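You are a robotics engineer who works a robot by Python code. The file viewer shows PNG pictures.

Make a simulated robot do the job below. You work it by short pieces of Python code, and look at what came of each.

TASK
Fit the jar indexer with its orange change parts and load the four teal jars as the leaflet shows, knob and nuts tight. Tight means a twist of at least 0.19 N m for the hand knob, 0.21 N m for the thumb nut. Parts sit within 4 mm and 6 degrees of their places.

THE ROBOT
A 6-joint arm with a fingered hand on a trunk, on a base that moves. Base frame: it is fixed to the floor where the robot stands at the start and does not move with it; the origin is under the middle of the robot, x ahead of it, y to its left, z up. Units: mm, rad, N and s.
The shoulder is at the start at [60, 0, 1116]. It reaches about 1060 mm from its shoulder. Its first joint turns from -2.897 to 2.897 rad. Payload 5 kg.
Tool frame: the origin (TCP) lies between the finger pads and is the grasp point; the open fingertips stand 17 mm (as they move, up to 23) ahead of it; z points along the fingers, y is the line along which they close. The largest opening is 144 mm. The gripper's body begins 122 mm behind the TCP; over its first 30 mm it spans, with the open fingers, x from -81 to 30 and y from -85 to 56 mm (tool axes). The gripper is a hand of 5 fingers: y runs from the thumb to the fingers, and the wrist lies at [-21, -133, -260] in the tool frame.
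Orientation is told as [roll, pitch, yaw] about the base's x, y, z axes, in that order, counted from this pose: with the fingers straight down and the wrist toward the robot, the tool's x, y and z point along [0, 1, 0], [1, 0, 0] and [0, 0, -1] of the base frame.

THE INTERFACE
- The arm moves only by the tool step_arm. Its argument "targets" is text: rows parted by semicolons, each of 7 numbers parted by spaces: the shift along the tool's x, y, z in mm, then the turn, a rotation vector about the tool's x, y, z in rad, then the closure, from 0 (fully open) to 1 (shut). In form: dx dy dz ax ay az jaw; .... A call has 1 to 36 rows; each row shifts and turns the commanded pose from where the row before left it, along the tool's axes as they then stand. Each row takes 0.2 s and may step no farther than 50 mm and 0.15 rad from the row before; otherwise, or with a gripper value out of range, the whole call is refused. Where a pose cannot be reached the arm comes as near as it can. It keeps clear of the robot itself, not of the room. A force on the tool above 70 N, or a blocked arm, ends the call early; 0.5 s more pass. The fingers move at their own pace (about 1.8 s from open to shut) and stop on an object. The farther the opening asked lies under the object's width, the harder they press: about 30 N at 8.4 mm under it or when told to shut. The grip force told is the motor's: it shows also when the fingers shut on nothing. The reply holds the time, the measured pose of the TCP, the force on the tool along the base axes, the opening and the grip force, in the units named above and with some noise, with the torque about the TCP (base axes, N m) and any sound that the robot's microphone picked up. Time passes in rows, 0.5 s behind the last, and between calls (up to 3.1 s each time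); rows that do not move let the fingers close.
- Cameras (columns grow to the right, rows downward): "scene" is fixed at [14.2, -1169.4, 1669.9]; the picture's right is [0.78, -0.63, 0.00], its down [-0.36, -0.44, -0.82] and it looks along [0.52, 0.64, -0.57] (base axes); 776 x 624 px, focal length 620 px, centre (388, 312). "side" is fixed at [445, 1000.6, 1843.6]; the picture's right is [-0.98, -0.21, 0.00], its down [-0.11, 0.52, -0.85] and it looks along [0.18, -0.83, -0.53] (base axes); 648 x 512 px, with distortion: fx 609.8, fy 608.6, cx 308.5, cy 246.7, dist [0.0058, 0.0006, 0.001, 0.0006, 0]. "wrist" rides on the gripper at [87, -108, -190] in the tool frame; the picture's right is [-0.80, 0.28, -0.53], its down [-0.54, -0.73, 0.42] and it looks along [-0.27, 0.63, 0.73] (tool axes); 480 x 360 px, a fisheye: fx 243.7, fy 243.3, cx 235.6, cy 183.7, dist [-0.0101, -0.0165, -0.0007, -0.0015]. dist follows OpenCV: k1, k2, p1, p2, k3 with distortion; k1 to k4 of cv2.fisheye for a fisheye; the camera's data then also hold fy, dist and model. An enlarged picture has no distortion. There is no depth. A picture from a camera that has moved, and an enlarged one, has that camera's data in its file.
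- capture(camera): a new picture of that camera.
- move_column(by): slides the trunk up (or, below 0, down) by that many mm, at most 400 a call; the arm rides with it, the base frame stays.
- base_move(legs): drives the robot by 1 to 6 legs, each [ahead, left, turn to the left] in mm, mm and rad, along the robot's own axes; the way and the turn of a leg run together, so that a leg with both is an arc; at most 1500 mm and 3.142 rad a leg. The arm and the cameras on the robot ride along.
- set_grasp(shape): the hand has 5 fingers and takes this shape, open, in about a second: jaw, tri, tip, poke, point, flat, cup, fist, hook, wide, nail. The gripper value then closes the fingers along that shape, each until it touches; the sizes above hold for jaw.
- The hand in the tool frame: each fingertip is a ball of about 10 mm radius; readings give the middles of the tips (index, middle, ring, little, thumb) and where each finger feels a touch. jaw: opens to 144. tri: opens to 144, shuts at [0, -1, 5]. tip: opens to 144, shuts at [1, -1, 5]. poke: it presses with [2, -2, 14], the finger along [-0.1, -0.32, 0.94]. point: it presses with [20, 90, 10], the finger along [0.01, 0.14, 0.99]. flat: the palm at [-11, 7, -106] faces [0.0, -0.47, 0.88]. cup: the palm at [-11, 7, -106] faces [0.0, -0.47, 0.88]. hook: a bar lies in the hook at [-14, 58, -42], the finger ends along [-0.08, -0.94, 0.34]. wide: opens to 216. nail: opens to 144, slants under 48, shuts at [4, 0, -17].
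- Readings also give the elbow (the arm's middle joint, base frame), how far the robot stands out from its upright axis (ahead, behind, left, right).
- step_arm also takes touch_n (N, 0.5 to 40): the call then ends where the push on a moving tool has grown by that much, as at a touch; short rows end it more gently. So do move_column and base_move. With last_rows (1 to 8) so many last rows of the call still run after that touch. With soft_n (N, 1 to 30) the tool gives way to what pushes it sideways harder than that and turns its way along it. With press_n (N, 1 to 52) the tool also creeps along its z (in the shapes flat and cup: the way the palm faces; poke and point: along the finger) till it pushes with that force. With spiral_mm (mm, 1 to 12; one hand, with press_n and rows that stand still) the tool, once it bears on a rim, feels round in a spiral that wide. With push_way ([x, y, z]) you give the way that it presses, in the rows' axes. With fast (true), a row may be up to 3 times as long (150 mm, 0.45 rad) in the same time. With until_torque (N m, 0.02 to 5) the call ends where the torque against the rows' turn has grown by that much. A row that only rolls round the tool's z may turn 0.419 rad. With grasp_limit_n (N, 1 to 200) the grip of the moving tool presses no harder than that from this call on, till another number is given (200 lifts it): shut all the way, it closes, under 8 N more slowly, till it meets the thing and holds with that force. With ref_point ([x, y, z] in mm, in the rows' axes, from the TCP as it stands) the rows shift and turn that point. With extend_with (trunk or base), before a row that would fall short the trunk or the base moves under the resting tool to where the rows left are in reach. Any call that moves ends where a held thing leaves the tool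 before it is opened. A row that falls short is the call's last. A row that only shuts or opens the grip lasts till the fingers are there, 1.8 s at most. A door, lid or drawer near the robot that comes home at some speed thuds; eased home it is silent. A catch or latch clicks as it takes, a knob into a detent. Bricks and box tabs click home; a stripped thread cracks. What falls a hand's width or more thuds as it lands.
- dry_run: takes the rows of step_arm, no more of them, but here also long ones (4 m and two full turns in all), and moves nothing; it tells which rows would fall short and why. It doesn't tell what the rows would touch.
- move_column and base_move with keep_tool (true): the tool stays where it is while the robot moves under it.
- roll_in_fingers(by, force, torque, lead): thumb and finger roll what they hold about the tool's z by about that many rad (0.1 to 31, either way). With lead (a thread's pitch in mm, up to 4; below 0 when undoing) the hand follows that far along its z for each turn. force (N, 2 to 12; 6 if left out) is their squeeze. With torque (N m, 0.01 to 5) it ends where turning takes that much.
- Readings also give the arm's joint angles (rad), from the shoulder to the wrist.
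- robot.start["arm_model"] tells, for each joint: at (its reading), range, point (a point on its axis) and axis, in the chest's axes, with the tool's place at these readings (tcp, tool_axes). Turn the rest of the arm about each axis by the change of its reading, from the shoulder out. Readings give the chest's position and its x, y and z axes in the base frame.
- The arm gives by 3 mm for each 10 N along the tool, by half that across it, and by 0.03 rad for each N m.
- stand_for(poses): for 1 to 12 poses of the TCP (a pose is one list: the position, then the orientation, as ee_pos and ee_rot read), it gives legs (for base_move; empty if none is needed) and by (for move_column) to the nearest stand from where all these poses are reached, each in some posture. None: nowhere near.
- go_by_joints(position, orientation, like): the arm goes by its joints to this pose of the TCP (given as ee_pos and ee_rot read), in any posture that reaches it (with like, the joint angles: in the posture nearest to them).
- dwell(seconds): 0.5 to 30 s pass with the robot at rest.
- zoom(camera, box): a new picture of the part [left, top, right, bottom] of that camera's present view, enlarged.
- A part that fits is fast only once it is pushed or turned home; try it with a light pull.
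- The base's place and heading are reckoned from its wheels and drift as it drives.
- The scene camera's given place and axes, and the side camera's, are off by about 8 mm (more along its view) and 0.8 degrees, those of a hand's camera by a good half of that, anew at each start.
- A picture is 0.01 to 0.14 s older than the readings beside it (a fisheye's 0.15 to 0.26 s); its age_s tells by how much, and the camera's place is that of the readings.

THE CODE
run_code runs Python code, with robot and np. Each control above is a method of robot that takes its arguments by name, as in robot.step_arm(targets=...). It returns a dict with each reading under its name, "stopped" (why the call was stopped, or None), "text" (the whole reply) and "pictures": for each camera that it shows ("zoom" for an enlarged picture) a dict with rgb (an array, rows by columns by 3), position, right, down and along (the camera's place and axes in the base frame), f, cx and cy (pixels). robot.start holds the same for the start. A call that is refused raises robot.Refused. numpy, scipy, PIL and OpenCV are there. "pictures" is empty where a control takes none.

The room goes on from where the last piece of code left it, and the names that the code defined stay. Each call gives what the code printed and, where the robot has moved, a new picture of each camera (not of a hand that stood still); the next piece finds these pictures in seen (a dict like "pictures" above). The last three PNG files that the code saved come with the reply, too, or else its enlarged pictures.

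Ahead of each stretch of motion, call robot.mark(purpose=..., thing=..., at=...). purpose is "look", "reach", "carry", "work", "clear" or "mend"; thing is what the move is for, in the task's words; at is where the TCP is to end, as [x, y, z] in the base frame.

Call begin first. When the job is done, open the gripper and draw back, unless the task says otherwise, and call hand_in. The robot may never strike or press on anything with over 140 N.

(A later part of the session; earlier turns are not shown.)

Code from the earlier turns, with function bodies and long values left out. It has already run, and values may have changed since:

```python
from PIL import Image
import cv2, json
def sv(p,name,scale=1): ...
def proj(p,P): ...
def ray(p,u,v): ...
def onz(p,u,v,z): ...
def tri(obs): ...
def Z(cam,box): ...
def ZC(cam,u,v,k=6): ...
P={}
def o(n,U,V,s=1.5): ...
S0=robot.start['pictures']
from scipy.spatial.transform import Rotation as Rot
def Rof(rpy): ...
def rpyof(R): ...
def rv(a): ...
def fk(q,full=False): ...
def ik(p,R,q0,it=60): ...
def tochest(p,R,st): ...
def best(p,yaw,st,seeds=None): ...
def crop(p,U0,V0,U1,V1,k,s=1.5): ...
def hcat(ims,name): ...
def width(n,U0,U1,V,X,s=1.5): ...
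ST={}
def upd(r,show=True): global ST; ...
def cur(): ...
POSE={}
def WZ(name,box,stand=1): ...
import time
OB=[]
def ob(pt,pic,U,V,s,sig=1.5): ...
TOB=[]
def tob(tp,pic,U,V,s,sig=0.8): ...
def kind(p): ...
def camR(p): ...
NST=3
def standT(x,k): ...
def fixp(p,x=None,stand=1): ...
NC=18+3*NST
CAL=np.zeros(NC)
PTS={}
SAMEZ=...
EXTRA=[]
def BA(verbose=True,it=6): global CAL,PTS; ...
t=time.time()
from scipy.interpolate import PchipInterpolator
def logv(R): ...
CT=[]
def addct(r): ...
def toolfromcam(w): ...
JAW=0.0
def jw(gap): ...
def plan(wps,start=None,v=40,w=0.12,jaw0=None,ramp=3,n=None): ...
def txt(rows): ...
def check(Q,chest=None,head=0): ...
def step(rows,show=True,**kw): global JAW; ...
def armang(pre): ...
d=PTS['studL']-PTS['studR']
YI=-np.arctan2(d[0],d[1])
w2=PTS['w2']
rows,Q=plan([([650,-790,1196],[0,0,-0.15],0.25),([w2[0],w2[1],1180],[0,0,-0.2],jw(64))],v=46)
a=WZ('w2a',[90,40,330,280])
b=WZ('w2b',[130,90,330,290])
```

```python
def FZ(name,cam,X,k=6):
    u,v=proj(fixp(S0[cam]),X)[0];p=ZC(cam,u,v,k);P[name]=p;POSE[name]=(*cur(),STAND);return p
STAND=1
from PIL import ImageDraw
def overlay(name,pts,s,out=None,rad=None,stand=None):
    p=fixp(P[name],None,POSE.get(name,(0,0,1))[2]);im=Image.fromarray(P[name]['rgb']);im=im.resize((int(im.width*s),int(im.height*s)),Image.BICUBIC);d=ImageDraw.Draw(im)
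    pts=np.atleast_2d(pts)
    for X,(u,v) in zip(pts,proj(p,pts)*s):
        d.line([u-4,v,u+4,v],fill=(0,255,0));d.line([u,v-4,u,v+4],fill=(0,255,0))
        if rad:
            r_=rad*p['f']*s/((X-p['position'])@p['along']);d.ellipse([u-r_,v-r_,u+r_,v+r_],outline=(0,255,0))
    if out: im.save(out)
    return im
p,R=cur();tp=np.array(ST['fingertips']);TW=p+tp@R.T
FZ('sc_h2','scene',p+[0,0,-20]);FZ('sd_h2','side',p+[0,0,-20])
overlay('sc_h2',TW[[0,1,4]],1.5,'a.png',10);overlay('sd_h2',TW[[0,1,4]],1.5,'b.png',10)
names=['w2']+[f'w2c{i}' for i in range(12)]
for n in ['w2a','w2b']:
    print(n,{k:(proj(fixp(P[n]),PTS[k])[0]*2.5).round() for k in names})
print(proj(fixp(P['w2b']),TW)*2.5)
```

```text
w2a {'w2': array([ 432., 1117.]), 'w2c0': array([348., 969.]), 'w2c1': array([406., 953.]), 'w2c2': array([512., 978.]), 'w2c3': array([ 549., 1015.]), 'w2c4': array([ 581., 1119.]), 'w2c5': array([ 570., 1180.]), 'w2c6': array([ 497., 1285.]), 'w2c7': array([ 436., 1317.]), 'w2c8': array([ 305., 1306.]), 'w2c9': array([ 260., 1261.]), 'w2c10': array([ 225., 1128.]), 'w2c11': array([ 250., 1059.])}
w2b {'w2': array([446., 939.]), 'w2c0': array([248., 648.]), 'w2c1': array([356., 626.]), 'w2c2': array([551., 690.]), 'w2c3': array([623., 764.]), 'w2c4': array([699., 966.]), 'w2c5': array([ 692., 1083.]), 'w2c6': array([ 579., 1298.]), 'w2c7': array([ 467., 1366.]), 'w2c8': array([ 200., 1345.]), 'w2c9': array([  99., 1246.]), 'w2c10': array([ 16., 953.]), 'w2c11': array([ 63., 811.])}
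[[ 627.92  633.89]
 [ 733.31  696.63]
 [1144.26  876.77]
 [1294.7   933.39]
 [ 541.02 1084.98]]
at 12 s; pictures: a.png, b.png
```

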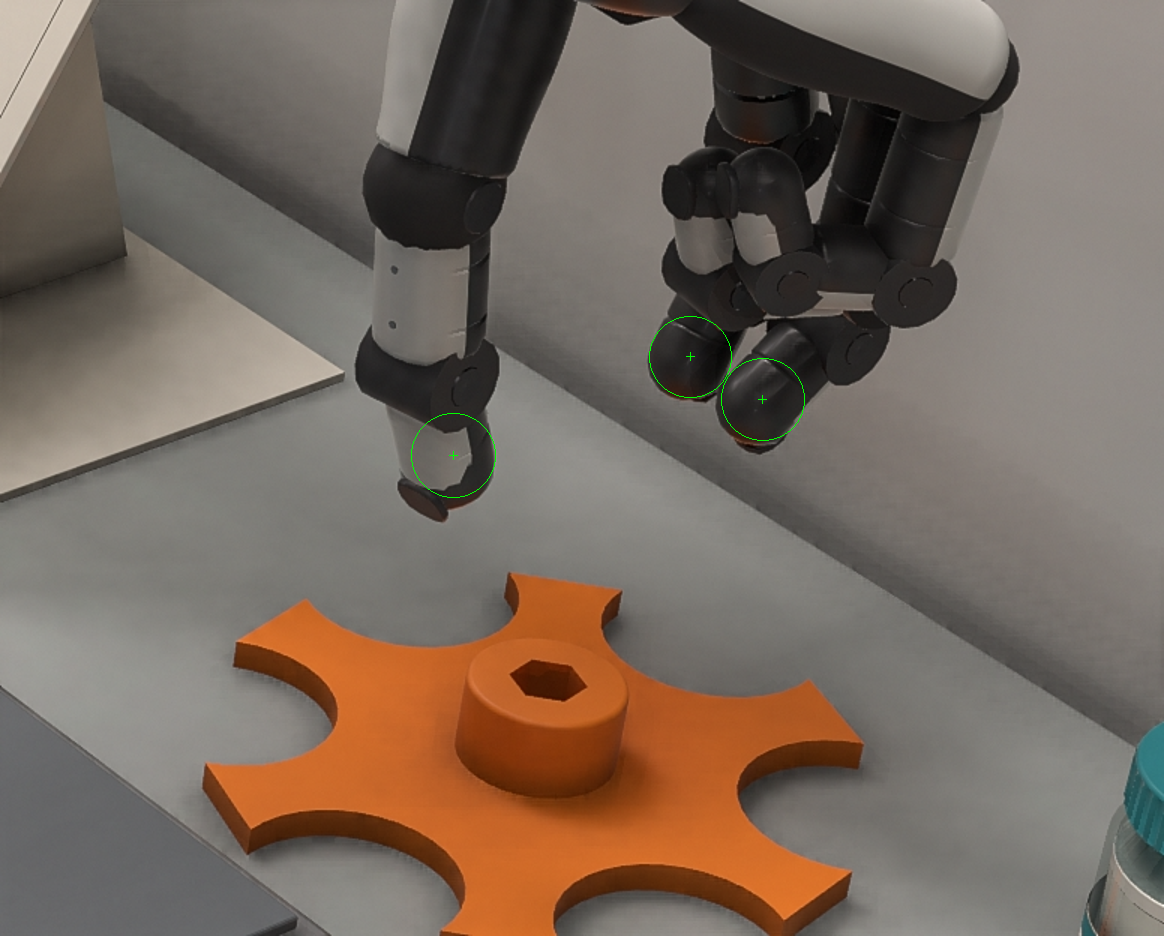

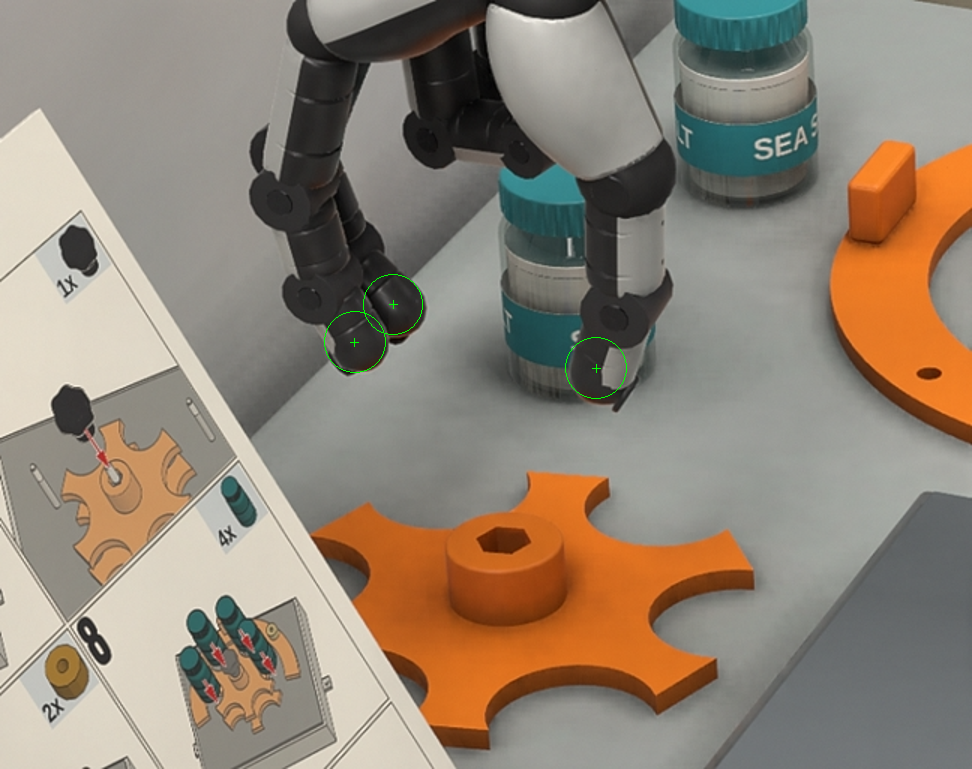

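```python
for k,(u,v) in {'w2':(439,1105),'w2c0':(355,959),'w2c1':(411,944),'w2c2':(517,969),'w2c3':(554,1006),'w2c4':(588,1109),'w2c5':(578,1169),'w2c10':(235,1114),'w2c11':(258,1048)}.items(): ob(k,'w2a',u,v,2.5,1.5)
for k,(u,v) in {'w2':(452,924),'w2c0':(253,635),'w2c1':(361,614),'w2c2':(554,679),'w2c3':(626,753),'w2c4':(703,953),'w2c10':(27,935),'w2c11':(72,796)}.items(): ob(k,'w2b',u,v,2.5,1.5)
tob(tp[0],'sc_h2',688,360,1.5,.6);tob(tp[1],'sc_h2',758,404,1.5,.6);tob(tp[4],'sc_h2',449,462,1.5,.6)
tob(tp[0],'sd_h2',355,344,1.5,.6);tob(tp[1],'sd_h2',396,308,1.5,.6);tob(tp[4],'sd_h2',599,372,1.5,.6)
tob(tp[0],'w2b',632,625,2.5,.5);tob(tp[1],'w2b',732,686,2.5,.5)
def refresh():
    for grp_ in [('w0','sd_h','sc_h'),('w1','w1f','w1g','w1s','sc_h1','sd_h1'),('w2a',),('w2b','sc_h2','sd_h2')]:
        pr=toolfromcam(P[grp_[0]])
        for n in grp_: POSE[n]=(*pr,POSE[n][2])
addct({**ST,'pictures':{'wrist':P['w2b']}})
print([c[0] for c in CT])
refresh();BA()
```

```text
[array([  86.61, -107.32, -190.11]), array([  86.17, -108.11, -190.85]), array([  85.93, -107.43, -189.3 ])]
cost 165.90218748268623 205
[[  0.92  -1.12  -0.84  -0.53   0.7    0.23]
 [-13.84  -5.76   3.55  -0.19   0.12   0.18]
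 [  0.3   -1.07   4.11  -0.33  -0.38   0.33]] [[ 4.26 -5.36 -0.25]
 [ 0.    0.   -0.  ]
 [ 0.    0.    0.  ]]
jA w0 [ 2.24 -0.71]
shaft w1 [-1.01 -2.15]
w2c10 w2a [-1.37  2.27]
tip sc_h1 [-0.15 -0.73]
tip sd_h1 [-0.31 -1.03]
tip sd_h [-0.85  0.17]
tip sd_h [-0.11  0.38]
tip w1f [ 1.46 -3.51]
tip w1g [-0.13  0.11]
tip w1g [-0.22  0.53]
tip sc_h2 [-0.63  0.13]
tip sc_h2 [-0.06 -0.29]
tip sc_h2 [ 0.17 -0.43]
tip sd_h2 [0.96 0.15]
tip sd_h2 [-0.13 -0.37]
tip sd_h2 [ 0.01 -0.63]
tip w2b [-0.93  0.51]
tip w2b [-0.21  0.56]
ghL [ 920.26 -688.92  867.32] [0.52 0.47 0.36]
ghR [ 896.59 -897.66  867.29] [0.66 0.49 0.37]
jA [1048.58 -678.87  941.15] [0.85 0.58 0.52]
jB [1030.1  -837.74  941.15] [1.   0.67 0.53]
jC [884.29 -72.15 941.21] [0.83 0.82 0.51]
jD [1173.08  126.97  941.17] [1.23 1.28 0.54]
knob [ 769.11 -672.83  890.5 ] [0.82 0.61 0.84]
n1 [ 605.46 -698.4   882.22] [0.43 0.43 0.47]
n2 [ 598.7  -748.1   882.16] [0.45 0.42 0.48]
shaft [ 741.42 -367.68  991.95] [0.54 0.55 0.42]
sp1 [ 609.61 -617.2   893.28] [0.43 0.45 0.44]
sp2 [ 612.08 -648.76  893.26] [0.43 0.44 0.44]
studL [ 828.12 -274.9   952.02] [0.57 0.58 0.38]
studR [ 799.79 -482.6   952.13] [0.39 0.4  0.38]
studRb [ 799.8  -482.62  904.53] [0.39 0.4  0.44]
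tray1 [ 651.66 -578.87  866.55] [0.43 0.46 0.42]
tray2 [ 624.66 -776.33  866.54] [0.45 0.42 0.43]
tray3 [ 592.47 -571.12  866.61] [0.43 0.47 0.42]
w1 [712.27 -62.34 889.8 ] [0.7  0.76 0.4 ]
w2 [1022.16 -509.7   889.81] [0.35 0.33 0.4 ]
at 12 s; pictures: none, as the robot has not moved
```

```python
TOB[:]=[t for t in TOB if t[1]!='w1f'];BA(False);print(PTS['w2'],PTS['shaft'],armang('w2'))
def curc():
    w=robot.capture(camera='wrist')['pictures']['wrist'];return toolfromcam(w)
def still(j,n=1): return np.tile([0,0,0,0,0,0,j],(n,1)).astype(float)
def rep():
    p,R=curc();print('TCP',p,'rpy',np.degrees(rpyof(R)));return p,R
Rg=Rof([0,0,-0.2]);g=PTS['w2']-Rg@[-0.4,1.4,0];g[2]=887
rows,Q=plan([(g+[0,0,30],[0,0,-0.2],jw(58)),(g,[0,0,-0.2],jw(52))],start=curc(),v=22)
check(Q)
r=step(np.r_[rows,still(jw(52)),still(1.0)],grasp_limit_n=25)
p,R=rep()
FZ('t1','scene',p);FZ('t2','side',p);sv(P['t1'],'a.png',1.3);sv(P['t2'],'b.png',1.3);sv(WZ('t3',[150,140,310,300]),'c.png',2)
```

```text
[1021.71 -509.5   889.95] [ 741.11 -367.34  992.11] (array([1021.74, -509.74,  867.43]), np.float64(-26.49998045695038), np.float64(84.07093112157098))
n 6 max err 0.0 min sv 82.0 max dq 0.06 q [ 0.04  0.46  0.    1.35 -0.36  0.81  0.03]
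time_s: 15.2
ee_pos: [1020.1, -507.7, 885.4]
ee_rot: [0.002, -0.001, -0.2]
ft_force: [0.1, -0.7, -0.1]
mean force: [0.12, -0.05, 0.01]
wrist_torque: [-0.07, -0.03, -0.03]
finger_gap: 33.1
gripper_force: 19.1
shape: tri
fingertips: [[11.8, 24.8, 4.7], [-12.3, 25.9, 4.5], [-34.7, -10.8, -84.9], [-51.4, -11.2, -92.8], [1.4, -26.9, 3.6]]
touch: [[9.3, 17.8, 5.3], [-9.2, 19.2, 4.9], -, -, [0.9, -19.3, 4.4]]
joint angles: [0.037, 0.459, 0.0, 1.349, -0.363, 0.813, 0.035]
joints allow a turn about the tool's z of: [1.396, -1.396]
chest position: [225.5, -480.1, 906.4]
TCP [1020.1  -505.81  886.03] rpy [  0.15   0.03 -11.53]
at 15 s; pictures: scene, wrist, side, a.png, b.png, c.png
```

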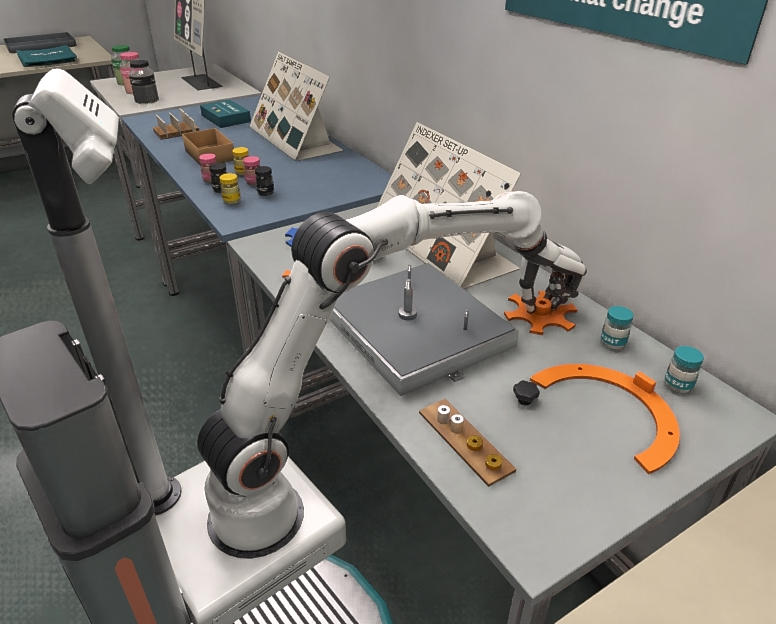

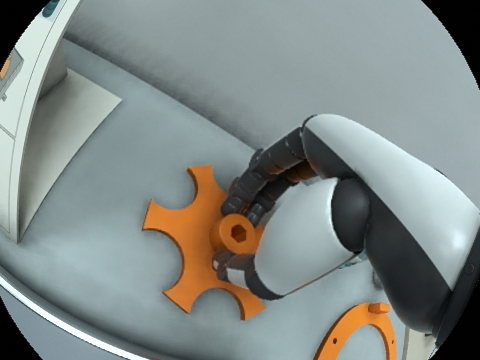

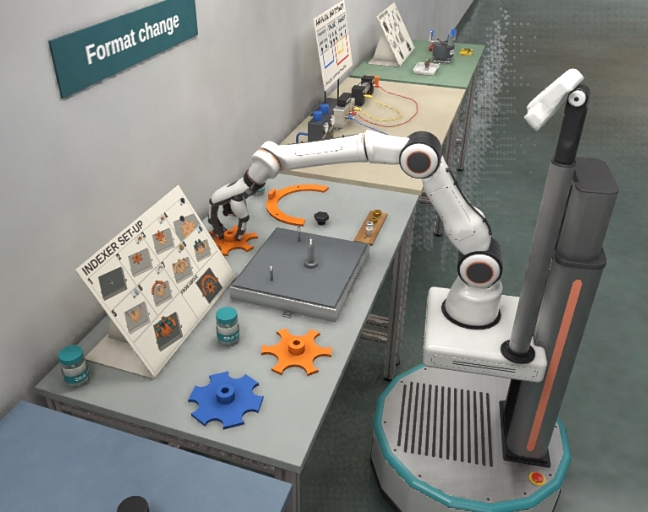

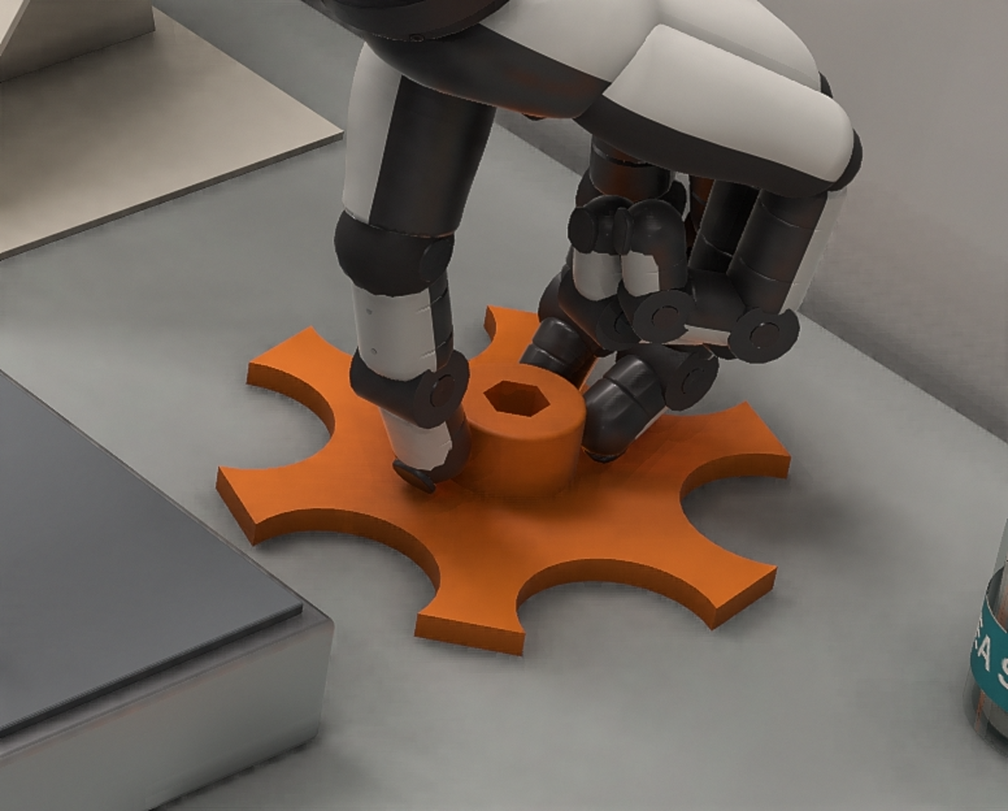

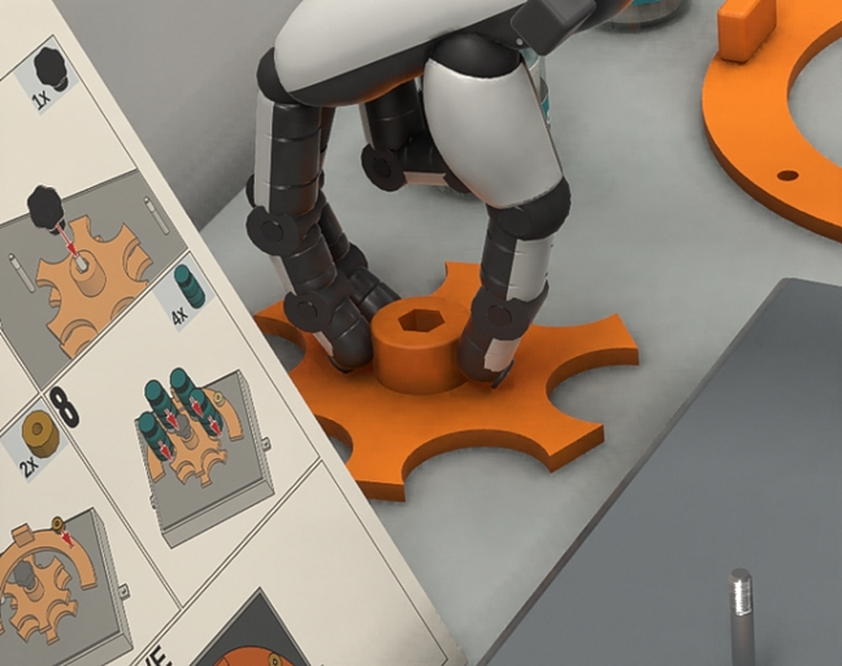

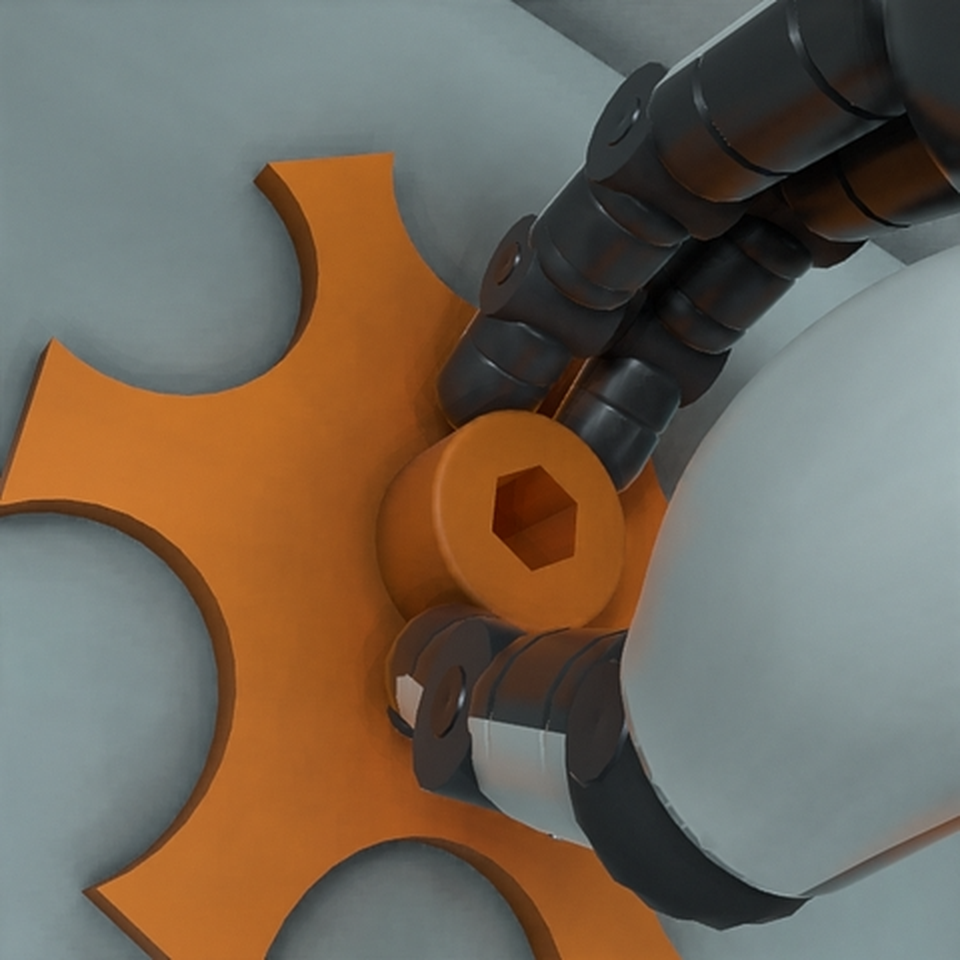

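```python
from scipy.ndimage import map_coordinates, gaussian_filter, gaussian_filter1d
def arc(c,r,a0,a1,n,z=0):
    a=np.linspace(a0,a1,n);return np.c_[c[0]+r*np.cos(a),c[1]+r*np.sin(a),np.full(n,z)],np.c_[-np.sin(a),np.cos(a),np.zeros(n)]
def seg(a,b,n,m=0.12):
    a,b=np.array(a,float),np.array(b,float);t=np.linspace(m,1-m,n)[:,None];return a+(b-a)*t,np.tile((b-a)/np.linalg.norm(b-a),(n,1))
def join(L): return np.vstack([l[0] for l in L]),np.vstack([l[1] for l in L])
def wheelmodel(Rt=84.07,ha=10.0,Rc=79.,hub=22.5):
    L=[];h=np.radians(ha)
    for k in range(6):
        a=k*np.pi/3
        L.append(seg([Rt*np.cos(a-h),Rt*np.sin(a-h),0],[Rt*np.cos(a+h),Rt*np.sin(a+h),0],10))
        b=a+np.pi/6;c=Rc*np.array([np.cos(b),np.sin(b)]);e=Rt*np.array([np.cos(a+h),np.sin(a+h)])
        rp=np.linalg.norm(e-c);half=np.arccos(((e-c)@(-c))/rp/Rc)*0.93
        L.append(arc(c,rp,b+np.pi-half,b+np.pi+half,22))
    return join(L)
def edgefit(model,pics,t,R,free=(1,1,1,1,1,1),ws=(14,8,5,3,3),out=None,mask=None,thr=4,prior=None,scale=1.4,col=None):
    t=np.array(t,float);R=np.array(R,float);fr=np.array(free,bool);t00,R00=t.copy(),R.copy()
    cams=[fixp(P[n],None,POSE.get(n,(0,0,1))[2]) for n in pics]
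    ims=[gaussian_filter(P[n]['rgb'].astype(float),(0.8,0.8,0)) for n in pics]
    for w in ws:
        A=[];b=[];keep=[]
        for ci,(c,im) in enumerate(zip(cams,ims)):
            M,T=model(c,t,R) if callable(model) else model
            X=M@R.T+t;u=proj(c,X);d=proj(c,X+0.1*T@R.T)-u;d/=np.linalg.norm(d,axis=1)[:,None];nrm=np.c_[-d[:,1],d[:,0]]
            s=np.arange(-w-2,w+2.01,0.25);S=u[:,None,:]+s[None,:,None]*nrm[:,None,:]
            pr=np.stack([map_coordinates(im[...,k],[S[...,1]-.5,S[...,0]-.5],order=1,mode='nearest') for k in range(3)],-1)
            G=np.linalg.norm(gaussian_filter1d(pr,2,axis=1,order=1),axis=2)*4
            Gw=G*np.exp(-0.5*(s/(w*0.8))**2);k=Gw.argmax(1)
            for _ in range(4):
                kk=np.clip(k[:,None]+[-1,0,1],0,len(s)-1);k=kk[np.arange(len(k)),np.take_along_axis(G,kk,1).argmax(1)]
            ok=(G[np.arange(len(k)),k]>thr)&(np.abs(s[k])<=w)&(u>3).all(1)&(u[:,0]<im.shape[1]-3)&(u[:,1]<im.shape[0]-3)
            if col is not None:
                i0=np.arange(len(k));ok&=col(pr[i0,np.clip(k-10,0,len(s)-1)],pr[i0,np.clip(k+10,0,len(s)-1)])
            if mask is not None: ok&=mask(c,X)
            mm=((X-c['position'])@c['along'])/c['f']
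            J=np.zeros((len(X),6))
            for i in range(6):
                e=np.eye(3)[i%3];dX=e*0.01 if i<3 else np.cross(e,X-t)*0.0002
                J[:,i]=((proj(c,X+dX)-u)*nrm).sum(1)/(0.01 if i<3 else 0.0002)
            A.append((J*mm[:,None])[ok]);b.append((s[k]*mm)[ok]);keep.append((u,u+s[k][:,None]*nrm,ok))
        ns=[len(x) for x in b];A=np.vstack(A)[:,fr];b=np.concatenate(b);dx=np.zeros(fr.sum())
        pw=(1/np.array(prior if prior is not None else [50,50,50,1,1,1.]))[fr]*0.3;pe=np.r_[t00-t,logv(R00@R.T)][fr]
        for it_ in range(8):
            wt=1/(1+((b-A@dx)/(0.06*w+0.1))**2);dx=np.linalg.solve((A.T*wt)@A+np.diag(pw**2),(A.T*wt)@b+pw**2*pe)
        D=np.zeros(6);D[fr]=dx;t+=D[:3];R=rv(D[3:])@R
    e=np.abs(b-A@dx);print('fit',t,'rpy',np.degrees(Rot.from_matrix(R).as_euler('xyz')),'n',ns,'med',[round(float(np.median(x)),2) for x in np.split(e,np.cumsum(ns)[:-1]) if len(x)])
    if out:
        L=[]
        for n,(u,m,ok) in zip(pics,keep):
            im=Image.fromarray(P[n]['rgb']);x0,y0=np.maximum(u.min(0)-40,0);x1,y1=np.minimum(u.max(0)+40,im.size);k=min(600/(x1-x0),800/(y1-y0))
            im=im.resize((int((x1-x0)*k),int((y1-y0)*k)),Image.BICUBIC,box=(x0,y0,x1,y1));dr=ImageDraw.Draw(im)
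            for (a,b_),o_ in zip((u-[x0,y0])*k,ok): dr.ellipse([a-1,b_-1,a+1,b_+1],fill=(0,255,0) if o_ else (0,80,255))
            L.append(im)
        hcat(L,out)
    return t,R
def isor(c): return (c[:,0]>1.35*c[:,1])&(c[:,0]>2*c[:,2])&(c[:,0]>70)
orcol=lambda a,b:(isor(a)|isor(b))&(a.max(1)>60)&(b.max(1)>60)
Rz=lambda a: rv(np.array([0,0,a]))
c1,a1,_=armang('w1')
for Rc in [76,78,80,82,84]:
    edgefit(wheelmodel(Rc=Rc),['sc_w1','sd_w1'],c1,Rz(np.radians(a1)),col=orcol)
```

```text
fit [712.01 -61.79 867.63] rpy [ 0.05  0.01 10.15] n [118, 102] med [0.19, 0.19]
fit [711.99 -61.84 867.61] rpy [ 0.02 -0.03  9.23] n [189, 192] med [0.21, 0.21]
fit [712.02 -61.81 867.6 ] rpy [0.03 0.05 9.24] n [183, 168] med [0.29, 0.21]
fit [712.02 -61.84 867.61] rpy [0.04 0.04 9.15] n [125, 119] med [0.19, 0.19]
fit [712.01 -61.84 867.63] rpy [0.04 0.04 9.07] n [107, 100] med [0.12, 0.18]
at 15 s; pictures: none, as the robot has not moved
```

```python
def unwarp(n,c,yaw,z,half=100,k=6,hy=None):
    hy=hy or half
    xs=(np.arange(2*half*k)+.5)/k-half;ys=(np.arange(2*hy*k)+.5)/k-hy;X,Y=np.meshgrid(xs,-ys)
    W=np.c_[X.ravel(),Y.ravel(),np.zeros(X.size)]@Rz(yaw).T+[c[0],c[1],z]
    u=proj(fixp(P[n],None,POSE.get(n,(0,0,1))[2]),W).astype('f4')-.5
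    return Image.fromarray(cv2.remap(P[n]['rgb'],u[:,0].reshape(X.shape),u[:,1].reshape(X.shape),cv2.INTER_CUBIC))
im=unwarp('sd_w1',[712.01,-61.83],np.radians(9.2),867.6);d=ImageDraw.Draw(im)
M,_=wheelmodel(Rc=78.5)
for x,y,_ in M: d.ellipse([600+6*x-1,600-6*y-1,600+6*x+1,600-6*y+1],fill=(0,255,0))
im.save('a.png')
gm=(PTS['ghL']+PTS['ghR'])/2;d_=PTS['ghL']-PTS['ghR'];YG=-np.arctan2(d_[0],d_[1]);print(gm,np.degrees(YG),np.linalg.norm(d_))
unwarp('sc_g',gm,YG,867.5,half=130,k=4,hy=160).save('b.png')
sm=(PTS['studL']+PTS['studR'])/2;d_=PTS['studL']-PTS['studR'];YI=-np.arctan2(d_[0],d_[1]);print(sm,np.degrees(YI),np.linalg.norm(d_),Rz(-YI)@(sm-PTS['shaft']))
```

```text
[ 908.13 -793.19  867.46] -6.462664423274964 210.13513985066353
[ 813.63 -378.45  952.23] -7.757266476712095 209.7069130163302 [ 73.36  -1.22 -39.88]
at 15 s; pictures: a.png, b.png
```

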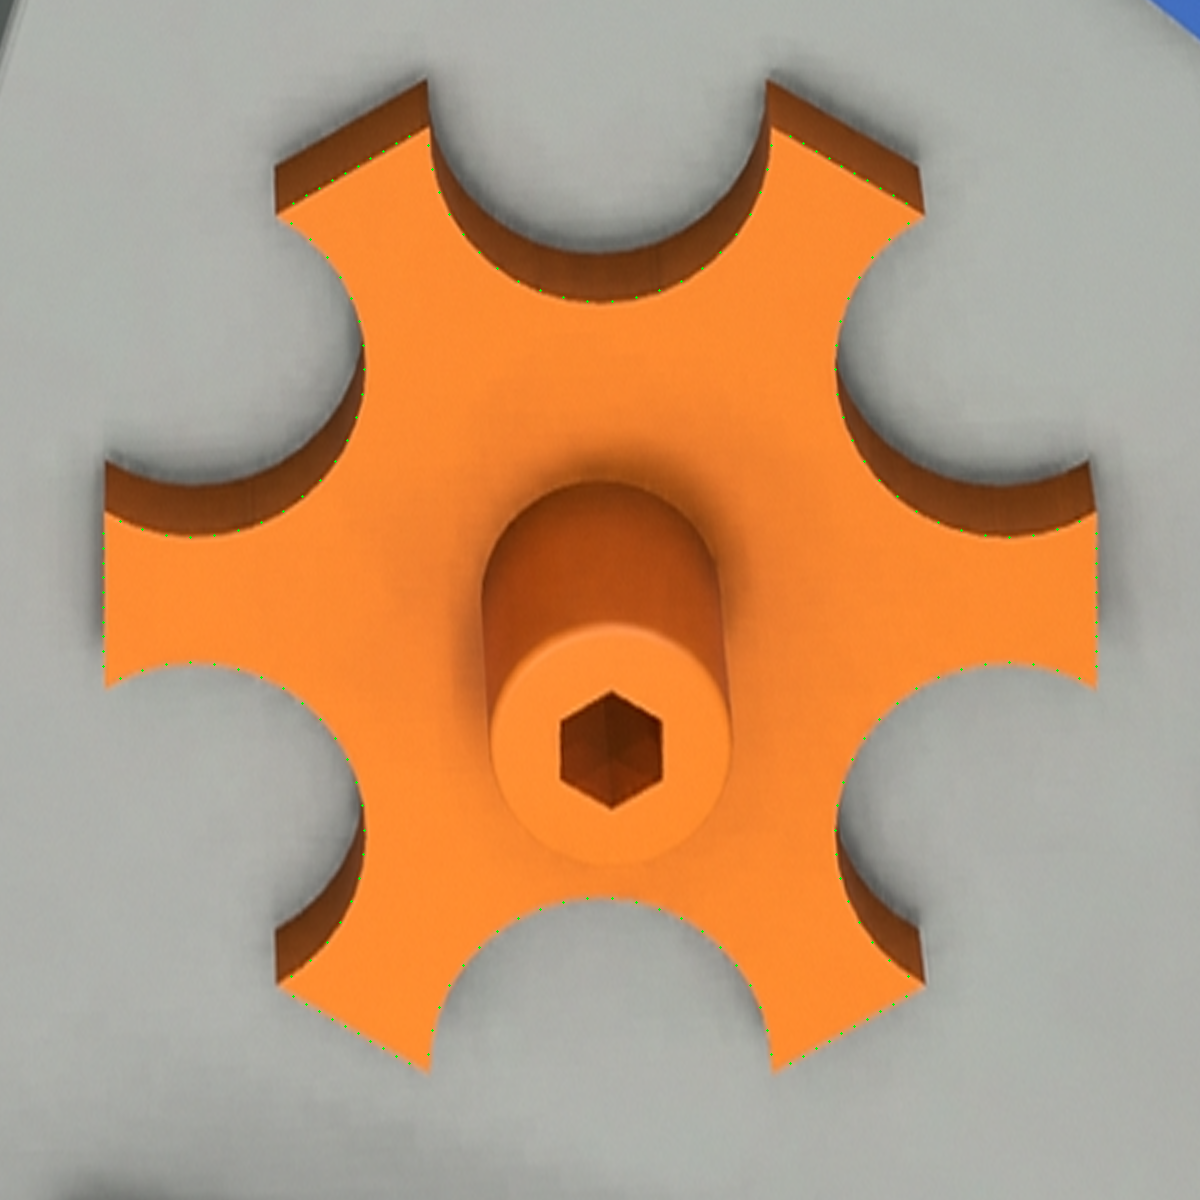

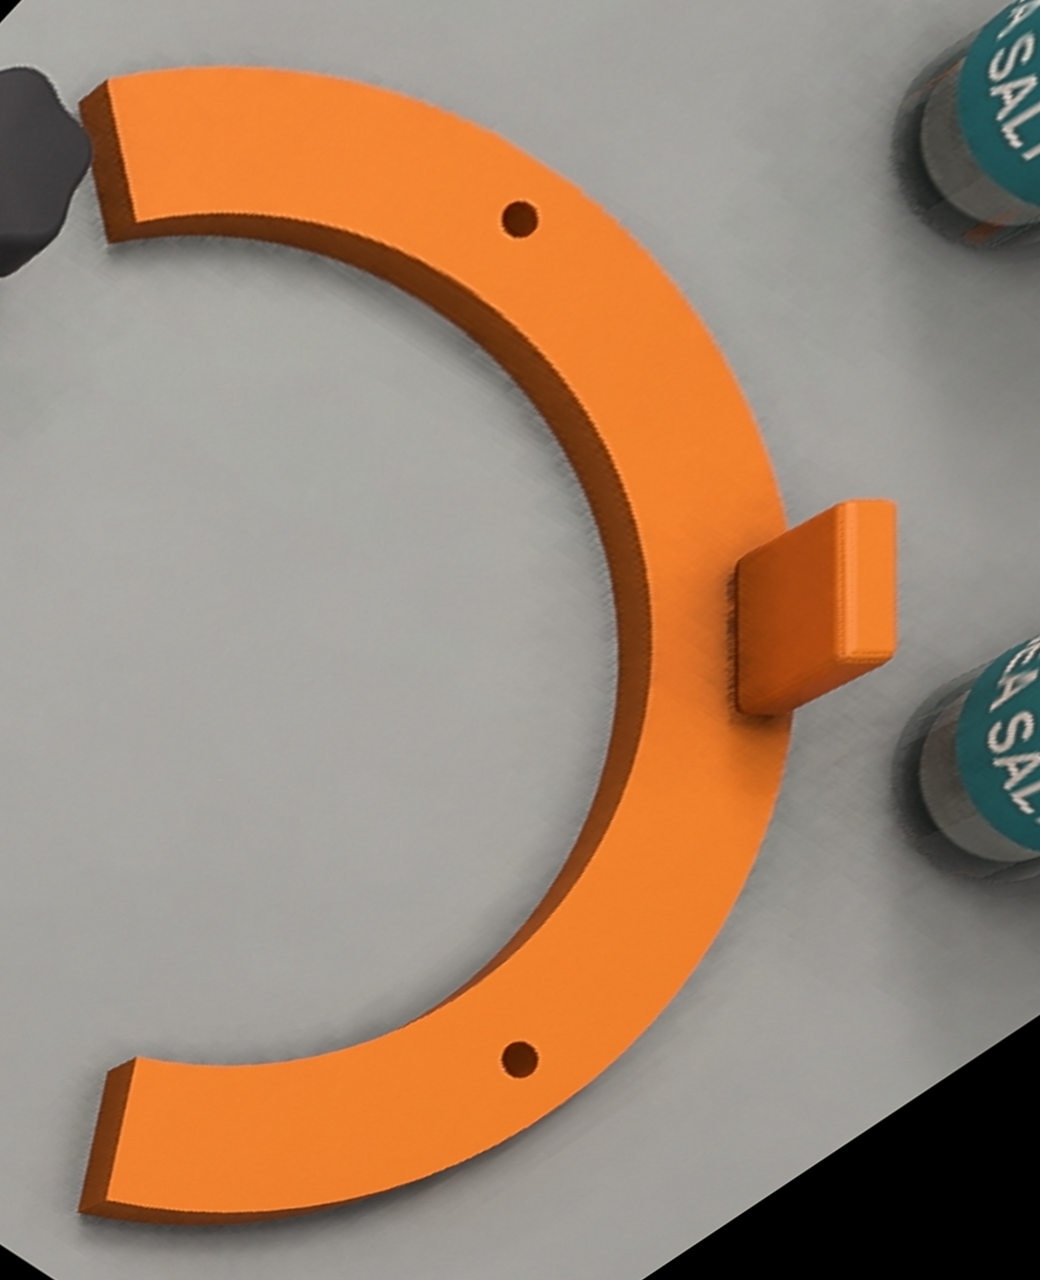

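```python
def cyl(parts,circles=()):
    """parts: (r,z0,z1,n) silhouettes; circles: (r,z,which) which in near/far/all"""
    def f(c,t,R):
        v=R.T@(c['position']-t);a=np.arctan2(v[1],v[0]);L=[]
        for r,z0,z1,n in parts:
            h=np.arccos(r/np.hypot(v[0],v[1]))
            for s in (1,-1):
                x,y=r*np.cos(a+s*h),r*np.sin(a+s*h);L.append(seg([x,y,z0],[x,y,z1],n,0))
        for r,z,wh in circles:
            a0,a1,n={'near':(a-1.35,a+1.35,24),'far':(a+np.pi-1.35,a+np.pi+1.35,24),'all':(0,2*np.pi*47/48,48)}[wh];L.append(arc((0,0),r,a0,a1,n,z))
        return join(L)
    return f
WM=wheelmodel(Rc=78.1)
I3=np.eye(3);XY=(1,1,0,0,0,0);XYZ=(1,1,1,0,0,0)
tS,_=edgefit(cyl([(5,-12,-4,12)]),['sc_shaft','sd_shaft'],PTS['shaft'],I3,free=XY,ws=(4,3,2),out='a.png',thr=2)
tC,_=edgefit(cyl([(19.8,-10,-3,10)],[(19.8,-12,'near')]),['sc_shaft','sd_shaft'],PTS['shaft']*[1,1,0]+[0,0,916.5],I3,free=XYZ,ws=(6,4,3),out='b.png',thr=1.5)
tR,_=edgefit(cyl([(4,-44,-16,20)]),['sc_shaft','sd_shaft'],PTS['studR'],I3,free=XY,ws=(4,3,2),thr=2)
tL,_=edgefit(cyl([(4,-28,-14,20)]),['sc_shaft','sd_shaft'],PTS['studL'],I3,free=XY,ws=(4,3,2),out='c.png',thr=2)
print(PTS['shaft'],PTS['studL'],PTS['studR'])
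d_=tL-tR;print(np.degrees(-np.arctan2(d_[0],d_[1])),np.linalg.norm(d_),np.linalg.norm((tL-tS)[:2]),np.linalg.norm((tR-tS)[:2]))
```

```text
fit [ 740.84 -368.61  992.11] rpy [0. 0. 0.] n [24, 24] med [0.08, 0.03]
fit [ 741.06 -368.43  916.5 ] rpy [0. 0. 0.] n [43, 39] med [0.09, 0.11]
fit [ 799.58 -482.44  952.29] rpy [0. 0. 0.] n [40, 40] med [0.08, 0.0]
fit [ 827.84 -274.56  952.17] rpy [0. 0. 0.] n [40, 40] med [0.09, 0.07]
[ 741.11 -367.34  992.11] [ 827.79 -274.56  952.17] [ 799.48 -482.34  952.29]
-7.740252567133157 209.79614685943193 128.12034570491176 128.08975509032229
at 15 s; pictures: a.png, b.png, c.png
```

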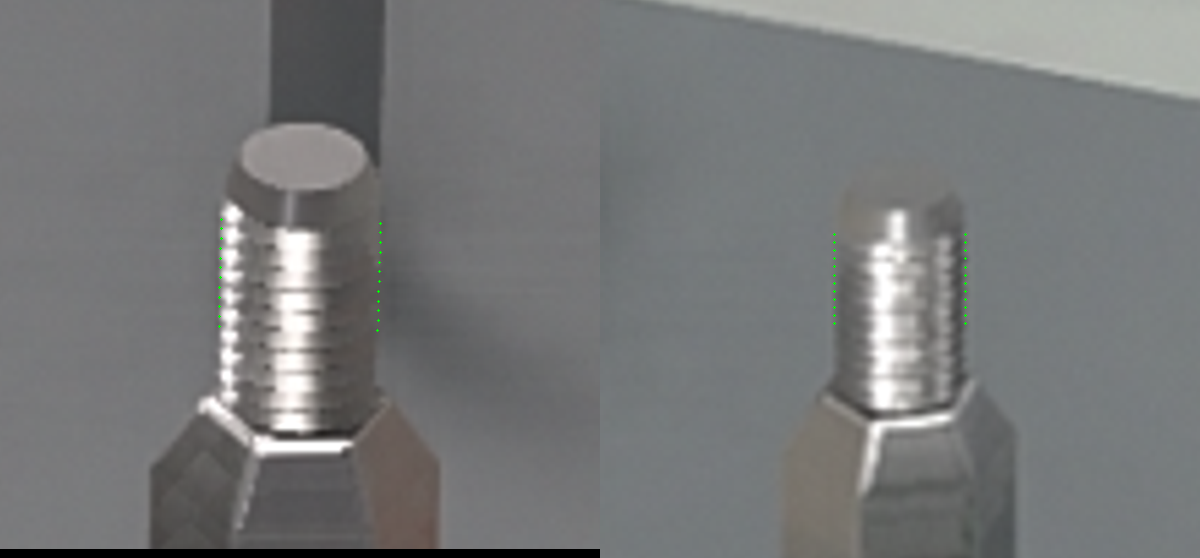

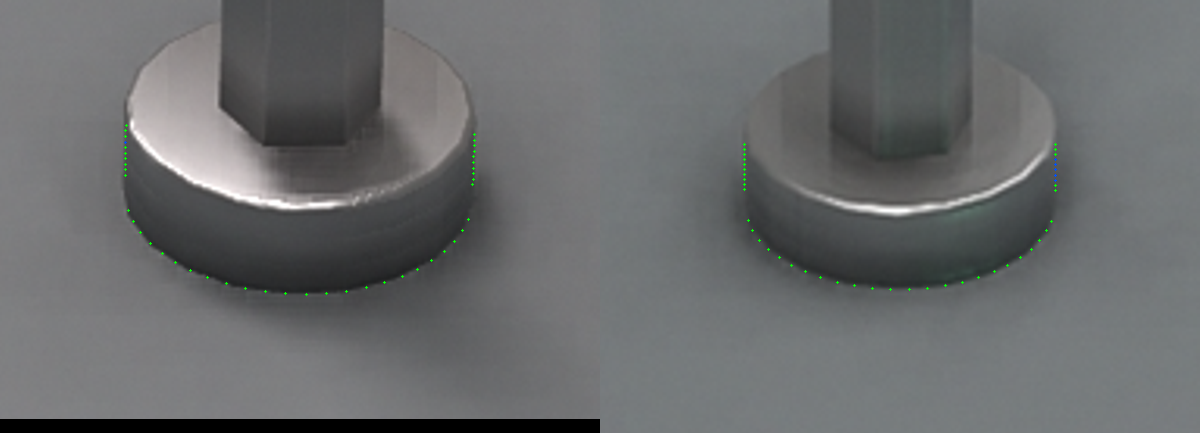

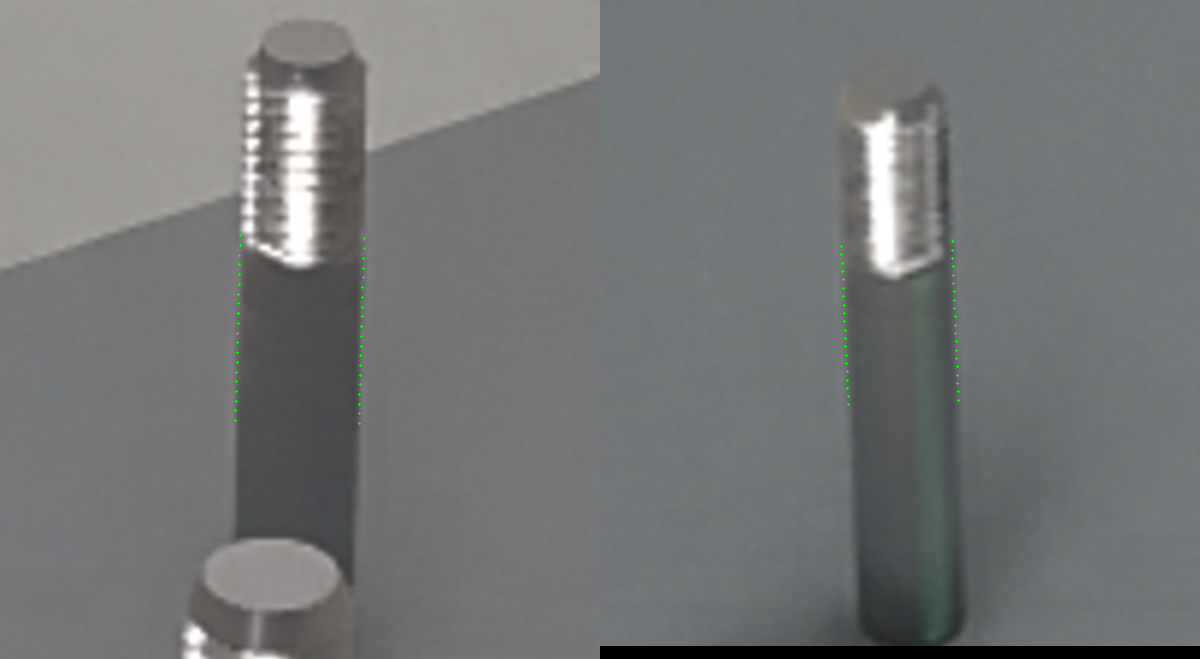

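```python
SH=np.array([740.9,-368.55,993.0]);SL=np.array([827.84,-274.56,952.2]);SR=np.array([799.58,-482.44,952.2]);YI=np.radians(-7.74);DECK=904.6;TAB=859.6
c2,a2,_=armang('w2')
tw,Rw=edgefit(WM,['t1','t2'],c2,Rz(np.radians(a2)),col=orcol)
pc=(np.array([1020.1,-507.7,885.4])+[1020.1,-505.8,886.0]+g)/3;Rc_=Rof([0.002,0,-0.2])
print('in tool',Rc_.T@(tw-pc))
def place_pose(tobj,Robj,p,R,tgt,Rtgt):
    D=Rtgt@Robj.T;return tgt+D@(p-tobj),D@R
pt,Rt=place_pose(tw,Rw,pc,Rc_,np.array([SH[0],SH[1],993+7+8]),Rz(YI));print(pt,rpyof(Rt))
rp=rpyof(Rt)
rows,Q=plan([(pc+[0,0,35],[0,0,-0.2],1),([975,-495,1000],[0,0,-0.12],1),([810,-405,1040],rp*[1,1,0.6],1),(pt,rp,1)],start=(pc,Rc_),v=35,w=0.1)
check(Q)
robot.mark(purpose='carry',thing='first orange star wheel',at=[741,-368,944])
r=step(np.r_[rows,still(1,2)]);p,R=rep()
def look(X,w=None):
    FZ('t1','scene',X);FZ('t2','side',X)
    WZ('t3',w or [150,140,310,300])
look([SH[0],SH[1],1005])
tw,Rw=edgefit(WM,['t1','t2'],[SH[0],SH[1],1008],Rz(YI),col=orcol,out='a.png');sv(P['t3'],'b.png',2)
```

```text
fit [1020.91 -508.99  867.64] rpy [  0.08   0.08 -27.48] n [162, 124] med [0.11, 0.13]
in tool [-1.41  1.   18.49]
[ 739.69 -367.3  1026.49] [ 0.   -0.    0.14]
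n 14 max err 0.0 min sv 87.0 max dq 0.08 q [-0.22 -0.33  0.    1.92 -0.34  1.07 -0.2 ]
time_s: 18.6
ee_pos: [738.2, -367.8, 1027.8]
ee_rot: [0.005, -0.006, 0.144]
ft_force: [0.5, 0.0, -2.1]
mean force: [-0.37, 0.24, -1.49]
wrist_torque: [0.01, -0.01, 0.02]
finger_gap: 30.8
gripper_force: 25.0
shape: tri
fingertips: [[12.2, 24.5, 6.8], [-12.9, 24.9, 4.6], [-35.3, -6.6, -92.6], [-52.1, -7.6, -100.0], [0.2, -27.8, 4.5]]
touch: [[10.0, 18.5, 5.3], [-11.0, 18.6, 4.7], -, -, [1.3, -19.0, 4.2]]
joint angles: [-0.215, -0.333, 0.0, 1.918, -0.333, 1.063, -0.199]
joints allow a turn about the tool's z of: [2.094, -1.92]
chest position: [224.9, -479.7, 904.9]
TCP [ 739.39 -367.69 1027.3 ] rpy [ 0.27 -0.42  8.31]
fit [ 739.01 -368.31 1009.25] rpy [ 0.19  0.26 -8.01] n [156, 162] med [0.17, 0.12]
at 19 s; pictures: scene, wrist, side, a.png, b.png
```

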